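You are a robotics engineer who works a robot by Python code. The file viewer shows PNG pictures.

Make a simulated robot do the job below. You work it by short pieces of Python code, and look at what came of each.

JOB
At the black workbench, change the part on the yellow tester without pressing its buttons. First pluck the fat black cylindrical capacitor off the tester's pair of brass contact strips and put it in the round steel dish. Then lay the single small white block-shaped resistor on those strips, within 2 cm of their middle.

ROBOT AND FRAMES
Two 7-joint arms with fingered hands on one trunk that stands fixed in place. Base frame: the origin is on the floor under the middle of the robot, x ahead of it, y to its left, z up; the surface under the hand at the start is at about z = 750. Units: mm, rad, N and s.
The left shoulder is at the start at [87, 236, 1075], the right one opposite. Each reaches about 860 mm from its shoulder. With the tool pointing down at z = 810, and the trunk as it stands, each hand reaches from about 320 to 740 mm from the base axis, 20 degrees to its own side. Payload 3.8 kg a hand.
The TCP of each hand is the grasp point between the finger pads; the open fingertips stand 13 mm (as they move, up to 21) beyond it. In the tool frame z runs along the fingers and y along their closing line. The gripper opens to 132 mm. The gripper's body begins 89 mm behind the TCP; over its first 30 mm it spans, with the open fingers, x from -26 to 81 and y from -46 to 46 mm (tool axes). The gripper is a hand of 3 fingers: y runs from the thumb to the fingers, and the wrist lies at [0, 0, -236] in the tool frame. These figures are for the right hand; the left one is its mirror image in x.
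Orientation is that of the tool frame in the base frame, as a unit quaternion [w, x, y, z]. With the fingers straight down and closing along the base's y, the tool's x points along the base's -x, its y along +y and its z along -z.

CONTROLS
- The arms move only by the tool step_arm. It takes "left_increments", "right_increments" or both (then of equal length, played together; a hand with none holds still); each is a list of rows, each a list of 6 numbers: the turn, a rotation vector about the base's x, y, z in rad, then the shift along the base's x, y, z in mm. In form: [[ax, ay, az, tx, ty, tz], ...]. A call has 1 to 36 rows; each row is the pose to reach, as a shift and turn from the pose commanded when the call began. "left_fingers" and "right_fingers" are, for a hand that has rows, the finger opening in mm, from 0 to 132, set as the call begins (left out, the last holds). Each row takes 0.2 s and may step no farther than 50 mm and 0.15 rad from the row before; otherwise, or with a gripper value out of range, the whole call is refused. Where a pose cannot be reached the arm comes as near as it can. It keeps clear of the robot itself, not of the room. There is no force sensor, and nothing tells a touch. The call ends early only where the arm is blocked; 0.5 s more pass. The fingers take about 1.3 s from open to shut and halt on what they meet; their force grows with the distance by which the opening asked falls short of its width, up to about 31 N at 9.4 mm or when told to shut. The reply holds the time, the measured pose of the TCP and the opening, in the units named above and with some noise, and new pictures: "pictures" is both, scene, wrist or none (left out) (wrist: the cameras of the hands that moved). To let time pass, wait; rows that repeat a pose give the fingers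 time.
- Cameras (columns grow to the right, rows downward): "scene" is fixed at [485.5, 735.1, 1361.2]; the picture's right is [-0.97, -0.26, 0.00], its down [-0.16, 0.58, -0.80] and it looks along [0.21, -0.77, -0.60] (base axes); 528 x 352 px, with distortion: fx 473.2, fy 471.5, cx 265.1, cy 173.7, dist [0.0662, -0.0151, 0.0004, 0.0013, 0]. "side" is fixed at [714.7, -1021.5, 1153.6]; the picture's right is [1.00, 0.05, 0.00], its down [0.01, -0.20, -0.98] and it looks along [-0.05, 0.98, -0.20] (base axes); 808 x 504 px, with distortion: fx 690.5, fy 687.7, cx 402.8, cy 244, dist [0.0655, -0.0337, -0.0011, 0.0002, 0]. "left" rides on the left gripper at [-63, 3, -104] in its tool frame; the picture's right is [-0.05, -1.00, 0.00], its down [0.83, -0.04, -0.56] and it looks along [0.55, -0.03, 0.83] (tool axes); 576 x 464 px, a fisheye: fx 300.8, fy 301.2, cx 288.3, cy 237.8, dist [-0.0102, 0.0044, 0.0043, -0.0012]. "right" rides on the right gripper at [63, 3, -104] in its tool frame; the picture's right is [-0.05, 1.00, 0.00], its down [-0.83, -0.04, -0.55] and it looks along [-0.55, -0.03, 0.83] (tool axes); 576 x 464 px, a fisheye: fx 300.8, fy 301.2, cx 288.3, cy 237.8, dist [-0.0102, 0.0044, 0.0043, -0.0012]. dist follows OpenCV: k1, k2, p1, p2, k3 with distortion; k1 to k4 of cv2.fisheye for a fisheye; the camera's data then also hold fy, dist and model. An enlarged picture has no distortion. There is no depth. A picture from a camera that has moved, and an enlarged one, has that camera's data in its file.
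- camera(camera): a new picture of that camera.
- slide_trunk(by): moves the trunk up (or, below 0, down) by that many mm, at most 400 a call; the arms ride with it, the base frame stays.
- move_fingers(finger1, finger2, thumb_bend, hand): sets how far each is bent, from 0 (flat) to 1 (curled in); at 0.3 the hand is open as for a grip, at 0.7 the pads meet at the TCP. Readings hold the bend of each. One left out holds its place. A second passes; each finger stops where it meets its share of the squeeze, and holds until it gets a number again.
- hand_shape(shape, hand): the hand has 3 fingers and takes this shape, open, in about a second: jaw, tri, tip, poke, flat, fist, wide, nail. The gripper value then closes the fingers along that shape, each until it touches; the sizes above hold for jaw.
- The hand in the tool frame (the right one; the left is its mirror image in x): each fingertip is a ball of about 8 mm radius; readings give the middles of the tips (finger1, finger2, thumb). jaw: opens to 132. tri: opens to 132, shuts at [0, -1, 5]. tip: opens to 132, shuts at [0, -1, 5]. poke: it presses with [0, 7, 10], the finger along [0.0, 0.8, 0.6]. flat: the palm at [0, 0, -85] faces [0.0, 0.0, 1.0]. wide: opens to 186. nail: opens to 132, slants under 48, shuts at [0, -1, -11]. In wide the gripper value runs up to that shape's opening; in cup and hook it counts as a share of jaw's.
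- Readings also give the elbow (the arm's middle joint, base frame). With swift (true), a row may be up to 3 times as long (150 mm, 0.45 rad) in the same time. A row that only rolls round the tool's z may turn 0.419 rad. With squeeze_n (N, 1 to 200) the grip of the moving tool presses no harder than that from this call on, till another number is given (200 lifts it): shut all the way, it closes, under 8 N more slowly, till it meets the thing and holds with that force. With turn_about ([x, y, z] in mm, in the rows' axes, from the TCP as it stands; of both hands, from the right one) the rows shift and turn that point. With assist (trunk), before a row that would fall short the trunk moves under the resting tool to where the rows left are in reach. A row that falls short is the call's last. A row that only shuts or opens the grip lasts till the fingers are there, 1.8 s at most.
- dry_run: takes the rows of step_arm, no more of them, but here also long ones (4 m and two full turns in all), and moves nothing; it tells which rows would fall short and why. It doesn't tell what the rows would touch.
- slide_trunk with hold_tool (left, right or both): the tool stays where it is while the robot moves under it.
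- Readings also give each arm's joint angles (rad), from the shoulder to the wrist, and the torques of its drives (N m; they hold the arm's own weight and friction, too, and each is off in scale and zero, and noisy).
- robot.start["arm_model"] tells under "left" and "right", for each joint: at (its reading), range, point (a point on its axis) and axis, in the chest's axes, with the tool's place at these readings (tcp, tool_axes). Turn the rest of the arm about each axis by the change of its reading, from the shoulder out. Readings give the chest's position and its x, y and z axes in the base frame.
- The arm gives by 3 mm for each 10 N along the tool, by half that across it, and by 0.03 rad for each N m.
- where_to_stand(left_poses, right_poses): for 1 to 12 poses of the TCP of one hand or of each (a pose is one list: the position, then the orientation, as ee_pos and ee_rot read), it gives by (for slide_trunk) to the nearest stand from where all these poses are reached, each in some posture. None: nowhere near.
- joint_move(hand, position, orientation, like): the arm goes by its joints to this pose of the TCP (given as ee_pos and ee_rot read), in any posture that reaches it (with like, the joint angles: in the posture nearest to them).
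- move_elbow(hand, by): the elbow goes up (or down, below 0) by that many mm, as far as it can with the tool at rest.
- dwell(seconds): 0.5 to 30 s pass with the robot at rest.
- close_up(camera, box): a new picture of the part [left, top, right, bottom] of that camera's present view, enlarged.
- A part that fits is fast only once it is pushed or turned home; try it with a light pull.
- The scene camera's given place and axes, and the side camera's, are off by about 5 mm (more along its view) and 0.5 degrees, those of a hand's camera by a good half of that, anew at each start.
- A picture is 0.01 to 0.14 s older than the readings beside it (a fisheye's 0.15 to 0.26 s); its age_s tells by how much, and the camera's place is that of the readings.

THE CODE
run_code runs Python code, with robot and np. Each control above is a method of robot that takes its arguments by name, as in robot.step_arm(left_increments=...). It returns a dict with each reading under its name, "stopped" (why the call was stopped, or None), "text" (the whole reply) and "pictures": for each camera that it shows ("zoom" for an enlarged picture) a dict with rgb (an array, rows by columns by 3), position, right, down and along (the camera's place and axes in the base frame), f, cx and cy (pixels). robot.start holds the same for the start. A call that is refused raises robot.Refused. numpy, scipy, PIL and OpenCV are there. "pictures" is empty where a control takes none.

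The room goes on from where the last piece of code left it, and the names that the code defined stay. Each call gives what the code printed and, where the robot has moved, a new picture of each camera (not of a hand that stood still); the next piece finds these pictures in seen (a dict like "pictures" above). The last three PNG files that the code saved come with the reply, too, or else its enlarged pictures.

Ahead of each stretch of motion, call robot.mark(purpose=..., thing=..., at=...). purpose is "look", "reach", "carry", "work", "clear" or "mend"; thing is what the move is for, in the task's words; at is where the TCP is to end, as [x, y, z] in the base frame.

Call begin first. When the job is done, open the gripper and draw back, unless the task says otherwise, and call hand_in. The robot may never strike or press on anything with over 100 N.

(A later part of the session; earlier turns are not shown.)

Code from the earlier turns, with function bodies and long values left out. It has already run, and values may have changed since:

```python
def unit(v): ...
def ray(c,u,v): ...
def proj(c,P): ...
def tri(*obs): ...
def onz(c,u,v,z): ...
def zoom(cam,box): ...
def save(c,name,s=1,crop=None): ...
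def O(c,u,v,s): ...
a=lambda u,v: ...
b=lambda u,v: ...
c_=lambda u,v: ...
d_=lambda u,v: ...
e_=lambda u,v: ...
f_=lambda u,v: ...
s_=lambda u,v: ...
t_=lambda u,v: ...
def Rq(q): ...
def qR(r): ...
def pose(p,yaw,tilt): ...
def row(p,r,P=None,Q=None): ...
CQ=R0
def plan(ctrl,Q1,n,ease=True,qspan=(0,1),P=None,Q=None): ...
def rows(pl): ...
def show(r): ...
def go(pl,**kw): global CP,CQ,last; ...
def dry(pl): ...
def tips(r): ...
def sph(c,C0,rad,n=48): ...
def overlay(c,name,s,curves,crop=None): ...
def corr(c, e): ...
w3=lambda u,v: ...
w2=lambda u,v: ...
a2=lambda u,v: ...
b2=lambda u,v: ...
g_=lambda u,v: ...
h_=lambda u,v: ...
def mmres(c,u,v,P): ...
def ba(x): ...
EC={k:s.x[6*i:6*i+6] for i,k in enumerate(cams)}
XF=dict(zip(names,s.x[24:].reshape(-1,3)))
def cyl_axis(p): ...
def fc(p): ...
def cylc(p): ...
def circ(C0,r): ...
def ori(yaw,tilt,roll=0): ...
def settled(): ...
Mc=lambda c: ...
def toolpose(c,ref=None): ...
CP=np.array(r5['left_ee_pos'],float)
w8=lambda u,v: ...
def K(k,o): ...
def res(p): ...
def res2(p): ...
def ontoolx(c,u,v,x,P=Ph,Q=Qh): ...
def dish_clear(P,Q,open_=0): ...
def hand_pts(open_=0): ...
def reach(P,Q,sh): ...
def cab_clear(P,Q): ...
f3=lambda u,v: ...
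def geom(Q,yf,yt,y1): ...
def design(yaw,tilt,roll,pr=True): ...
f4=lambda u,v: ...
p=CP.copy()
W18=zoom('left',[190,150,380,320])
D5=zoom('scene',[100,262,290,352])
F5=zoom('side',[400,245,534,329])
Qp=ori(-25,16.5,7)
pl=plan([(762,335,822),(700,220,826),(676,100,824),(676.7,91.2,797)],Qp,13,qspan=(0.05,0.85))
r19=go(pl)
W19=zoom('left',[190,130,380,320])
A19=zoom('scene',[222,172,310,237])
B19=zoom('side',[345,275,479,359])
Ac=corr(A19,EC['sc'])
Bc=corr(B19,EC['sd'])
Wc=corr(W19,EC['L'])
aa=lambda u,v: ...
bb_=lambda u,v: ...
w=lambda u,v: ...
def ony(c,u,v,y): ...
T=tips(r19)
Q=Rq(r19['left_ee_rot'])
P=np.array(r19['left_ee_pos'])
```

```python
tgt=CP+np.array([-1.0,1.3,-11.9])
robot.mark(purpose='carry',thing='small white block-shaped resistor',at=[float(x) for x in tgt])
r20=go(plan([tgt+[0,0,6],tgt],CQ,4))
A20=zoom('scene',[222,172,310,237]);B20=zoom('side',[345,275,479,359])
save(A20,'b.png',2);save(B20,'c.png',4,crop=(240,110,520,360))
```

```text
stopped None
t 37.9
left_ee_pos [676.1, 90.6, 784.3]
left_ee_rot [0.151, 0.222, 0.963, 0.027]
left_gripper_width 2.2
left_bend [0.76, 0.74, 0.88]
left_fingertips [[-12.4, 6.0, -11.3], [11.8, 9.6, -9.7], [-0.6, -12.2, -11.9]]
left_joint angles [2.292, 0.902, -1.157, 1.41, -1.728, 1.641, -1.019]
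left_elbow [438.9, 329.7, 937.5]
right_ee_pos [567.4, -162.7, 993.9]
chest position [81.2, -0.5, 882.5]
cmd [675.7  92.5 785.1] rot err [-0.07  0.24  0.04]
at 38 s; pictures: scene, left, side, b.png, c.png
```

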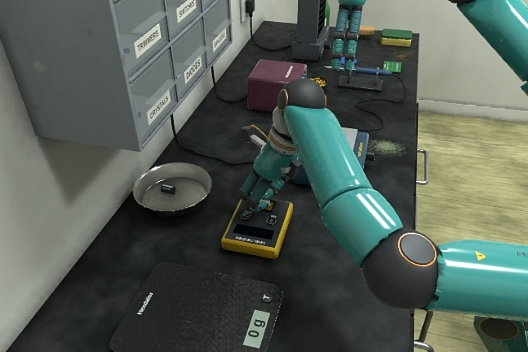

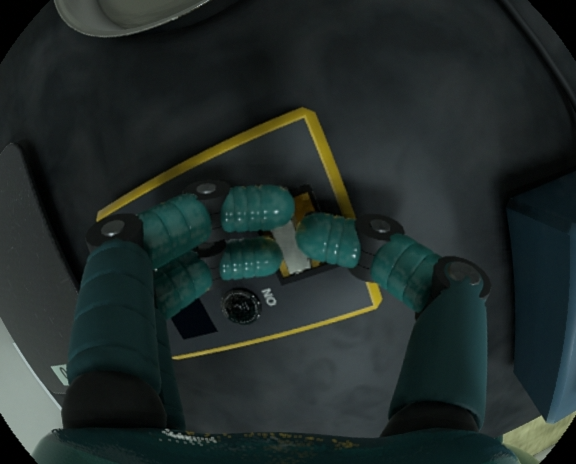

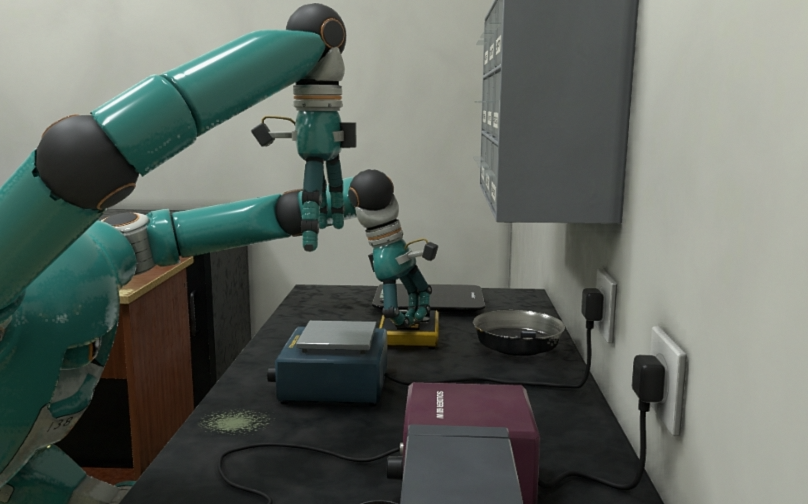

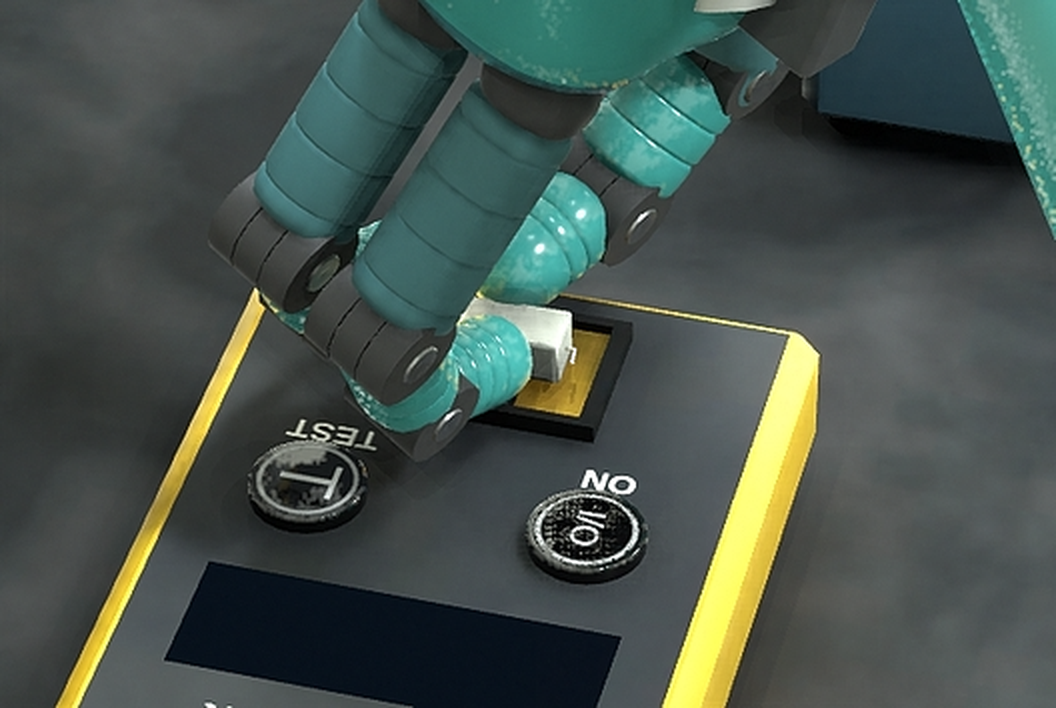

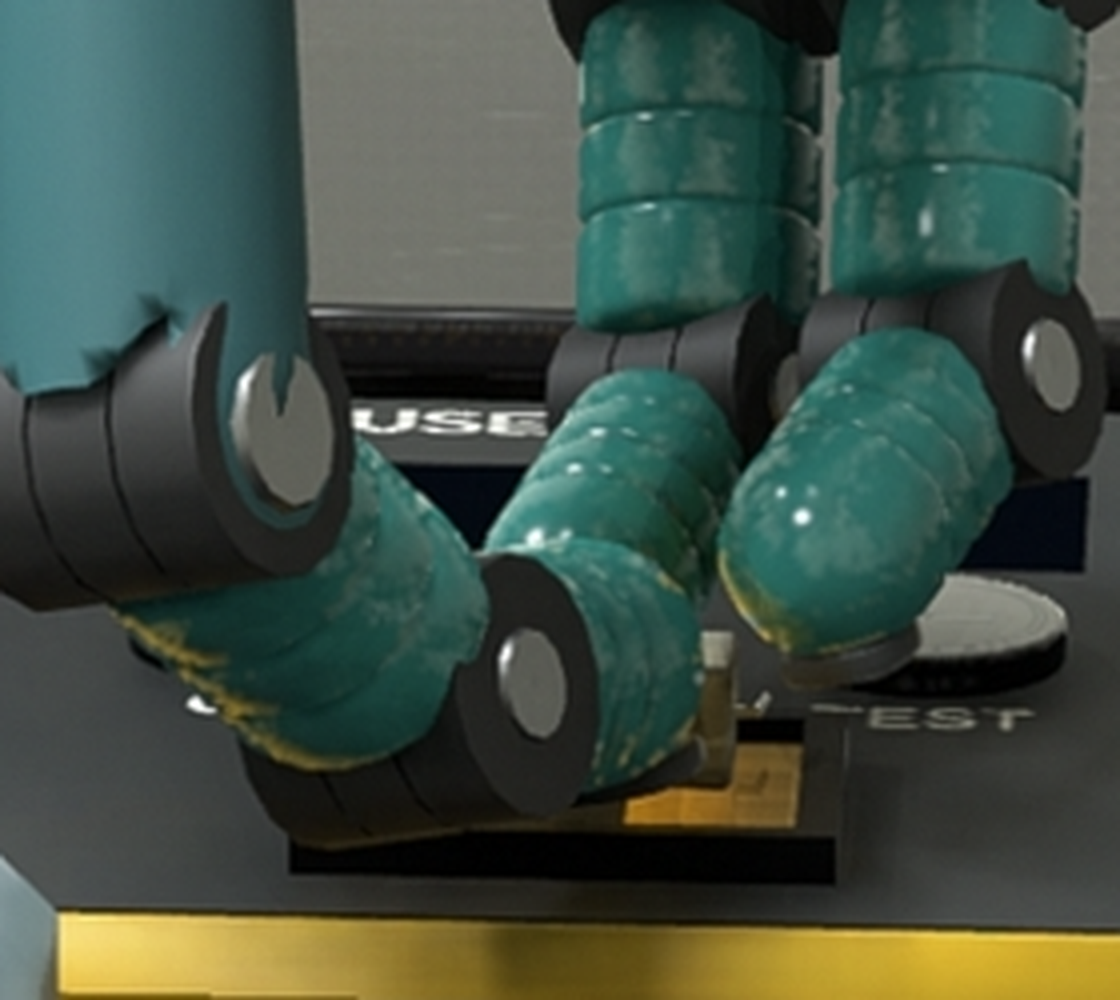

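```python
robot.mark(purpose='clear',thing='small white block-shaped resistor',at=[float(x) for x in CP])
r21=go([(CP,CQ)],left_fingers=15)
W21=zoom('left',[190,150,380,320]);save(W21,'a.png',2)
A21=zoom('scene',[222,172,310,237]);save(A21,'b.png',2)
```

```text
stopped None
t 39.0
left_ee_pos [676.1, 90.7, 784.5]
left_ee_rot [0.151, 0.222, 0.963, 0.027]
left_gripper_width 14.0
left_bend [0.71, 0.71, 0.55]
left_fingertips [[-11.7, 15.4, -11.2], [11.6, 15.6, -10.4], [-0.2, -16.9, -12.6]]
left_joint angles [2.292, 0.902, -1.157, 1.41, -1.728, 1.641, -1.019]
left_elbow [433.8, 329.2, 939.1]
right_ee_pos [567.3, -162.6, 993.9]
chest position [81.2, -0.5, 882.5]
cmd [675.7  92.5 785.1] rot err [-0.07  0.24  0.04]
at 39 s; pictures: scene, left, side, a.png, b.png
```

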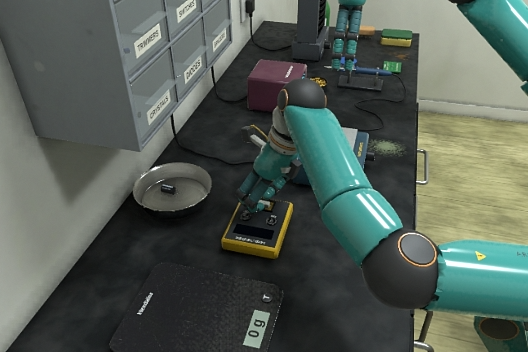

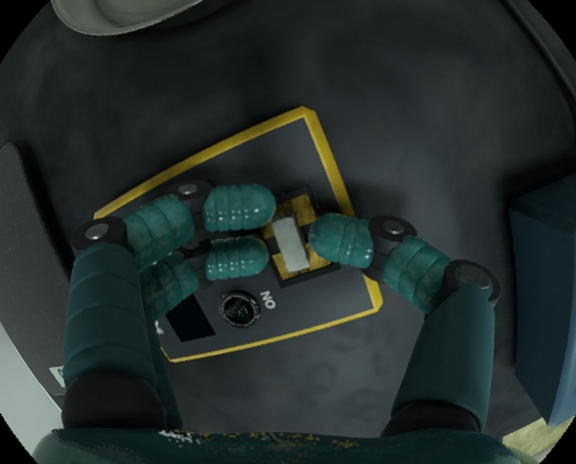

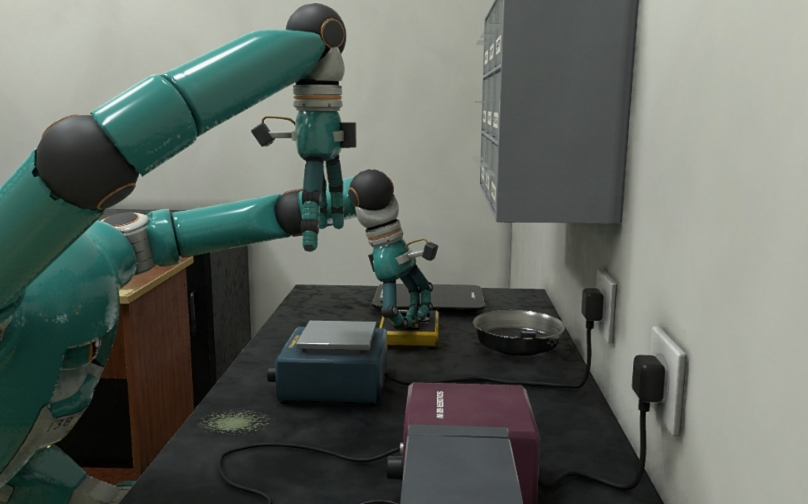

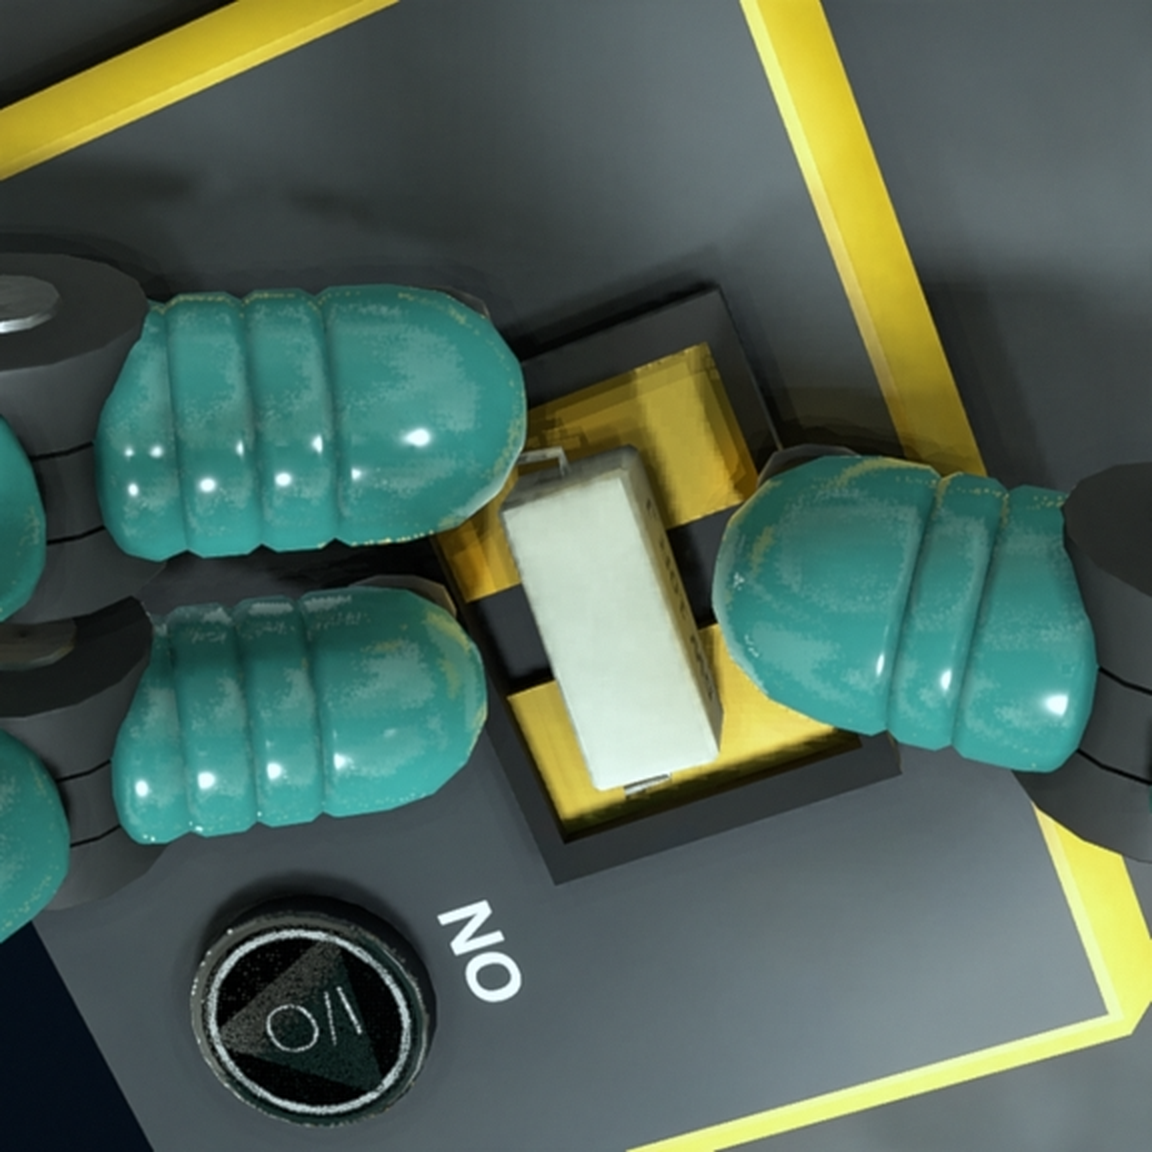

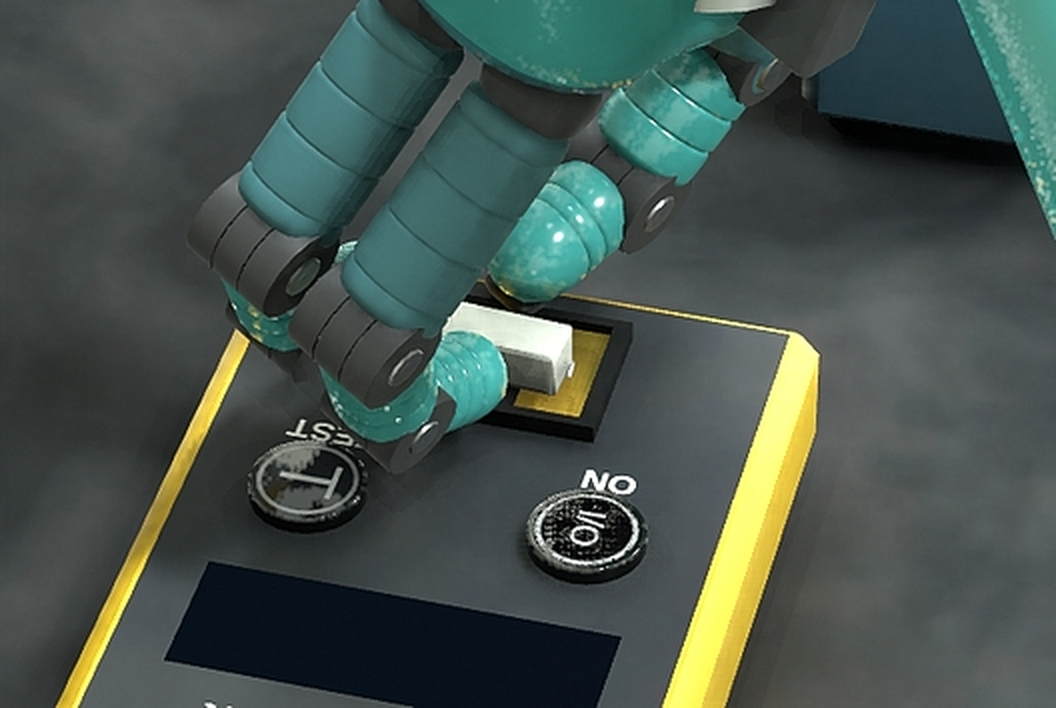

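```python
p=CP.copy()
robot.mark(purpose='clear',thing='small white block-shaped resistor',at=[560,190,905])
pl1=[(p+d,CQ) for d in([0,0,6],[0,0,18],[-3,1,36],[-10,5,56])]
pl2=plan([(640,120,885),(560,190,905)],ori(-15,22,0),7,P=pl1[-1][0],Q=CQ)
dry(pl1+pl2)
r=go(pl1)
r22=go(pl2,left_fingers=132,squeeze_n=200)
A22=zoom('scene',[215,185,310,265]);B22=zoom('side',[360,280,580,364]);E22=zoom('scene',[125,155,221,225])
save(A22,'a.png',2);save(B22,'b.png',1.6);save(E22,'c.png',1.5)
```

```text
every row is in reach
left fingertips at the last pose, as now bent (base frame): [[571.0, 202.0, 919.0], [550.0, 208.0, 909.0], [552.0, 174.0, 916.0]]
stopped None
t 40.3
left_ee_pos [667.1, 96.4, 839.2]
left_ee_rot [0.152, 0.221, 0.963, 0.027]
left_gripper_width 14.0
left_bend [0.71, 0.71, 0.55]
left_fingertips [[-11.7, 15.4, -11.2], [11.6, 15.6, -10.4], [-0.2, -16.9, -12.6]]
left_joint angles [2.377, 0.915, -1.124, 1.382, -1.677, 1.731, -1.04]
left_elbow [429.0, 325.2, 957.6]
right_ee_pos [567.4, -162.6, 993.9]
chest position [81.3, -0.5, 882.5]
cmd [665.7  97.5 841.1] rot err [-0.11  0.13  0.15]
stopped None
t 42.1
left_ee_pos [559.0, 189.1, 905.4]
left_ee_rot [0.19, 0.127, 0.973, -0.023]
left_gripper_width 130.9
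left_bend [0.3, 0.3, 0.3]
left_fingertips [[-10.9, 74.2, 4.1], [11.9, 74.7, 5.5], [0.0, -75.5, 3.7]]
left_joint angles [2.36, 1.346, -0.941, 1.866, -1.454, 1.784, -0.733]
left_elbow [353.5, 448.4, 983.2]
right_ee_pos [567.6, -162.6, 993.7]
chest position [80.2, -0.5, 885.0]
cmd [560. 190. 905.] rot err [ 0.18 -0.12  0.17]
at 42 s; pictures: scene, left, side, a.png, b.png, c.png
```

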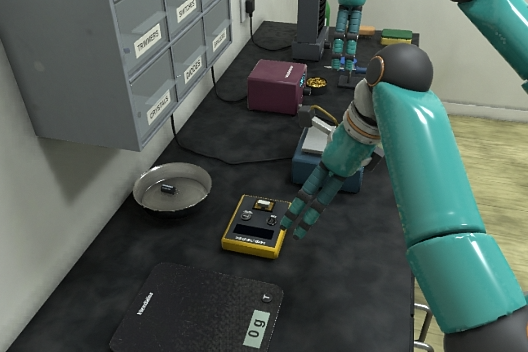

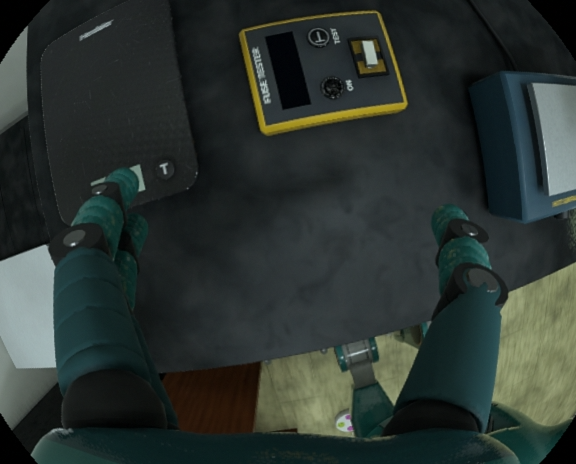

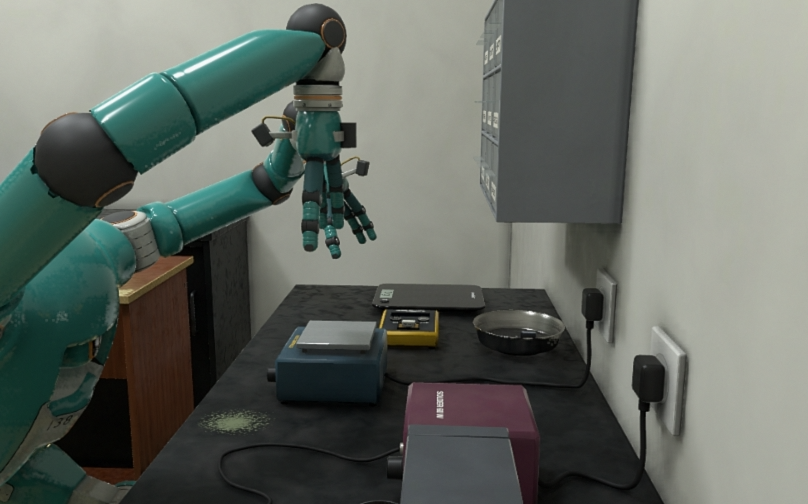

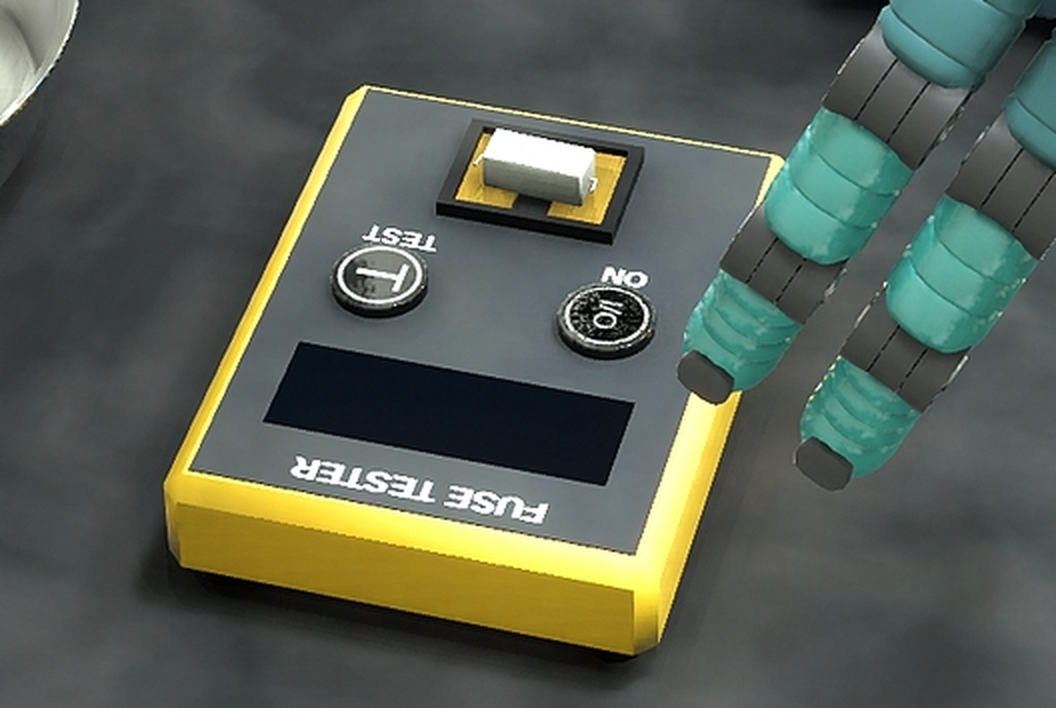

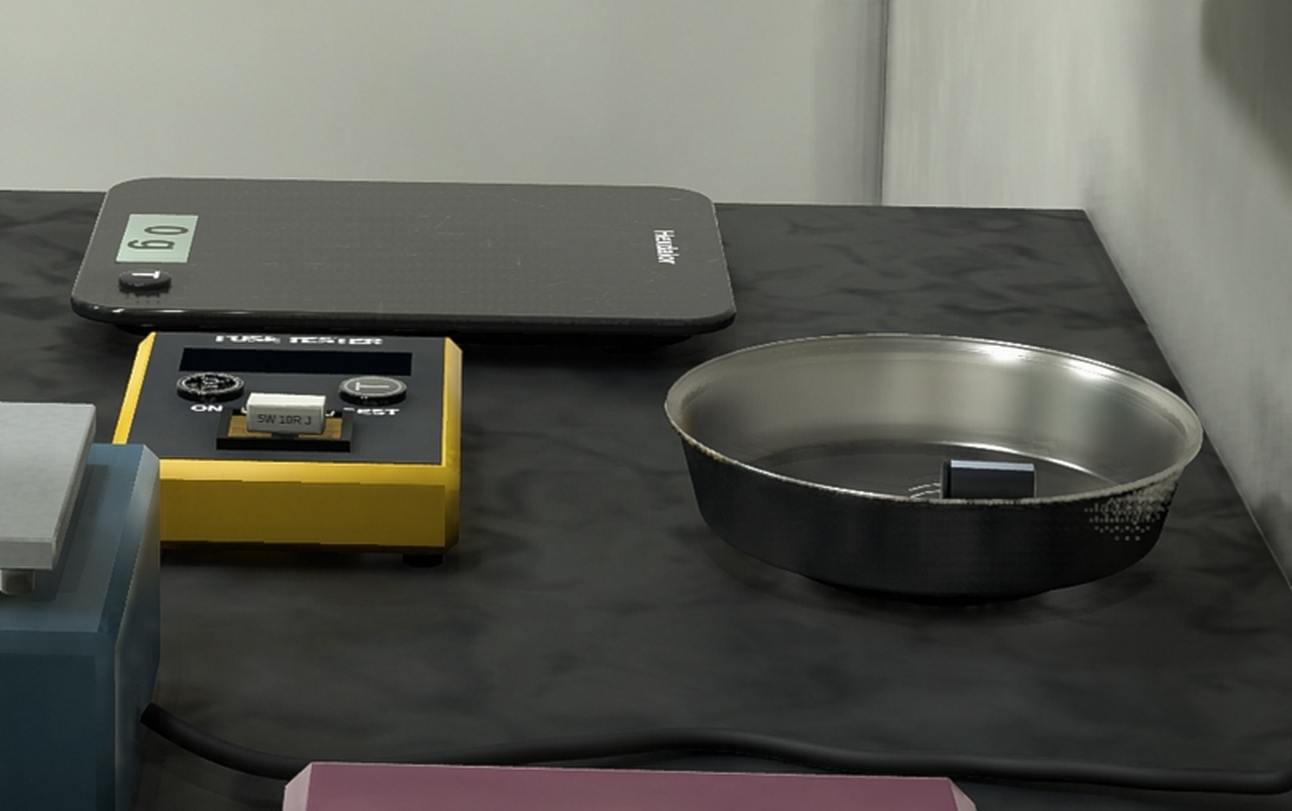

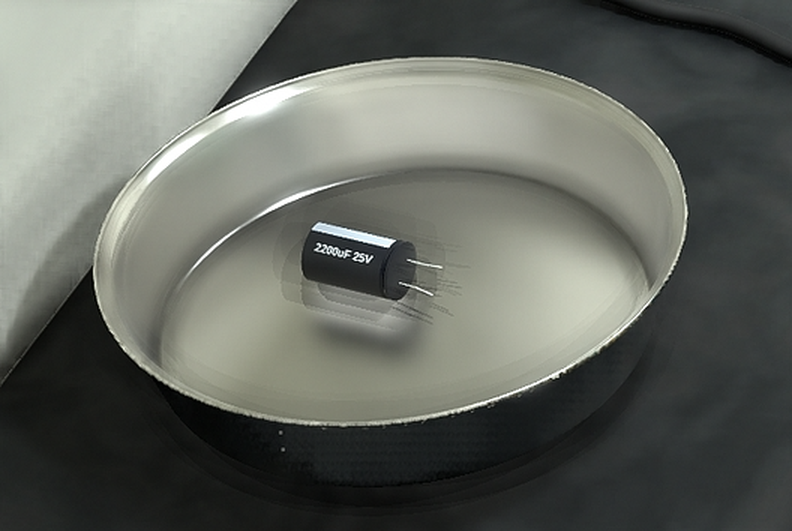

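```python
Ac=corr(A22,EC['sc']);aa=lambda u,v:O(Ac,u,v,2)
top=np.mean([onz(*aa(*p),791.4) for p in((497,128),(595,147),(581,177),(484,158))],0)
fr=np.mean([onz(*aa(*p),783.9) for p in((474,119),(644,148),(612,232),(438,202))],0)
print('resistor',top.round(1),'frame middle',fr.round(1),'offset',np.linalg.norm((top-fr)[:2]).round(1))
print('tester corner now',onz(*aa(189,470),780.3),'before',XF['f++'].round(1))
```

```text
resistor [667.8  93.4 791.4] frame middle [667.7  91.8 783.9] offset 1.6
tester corner now [712.1 189.8 780.3] before [712.3 189.3 780.2]
at 42 s; pictures: none, as the robot has not moved
```

Request:
hand_in()

```text
Handed in.
```

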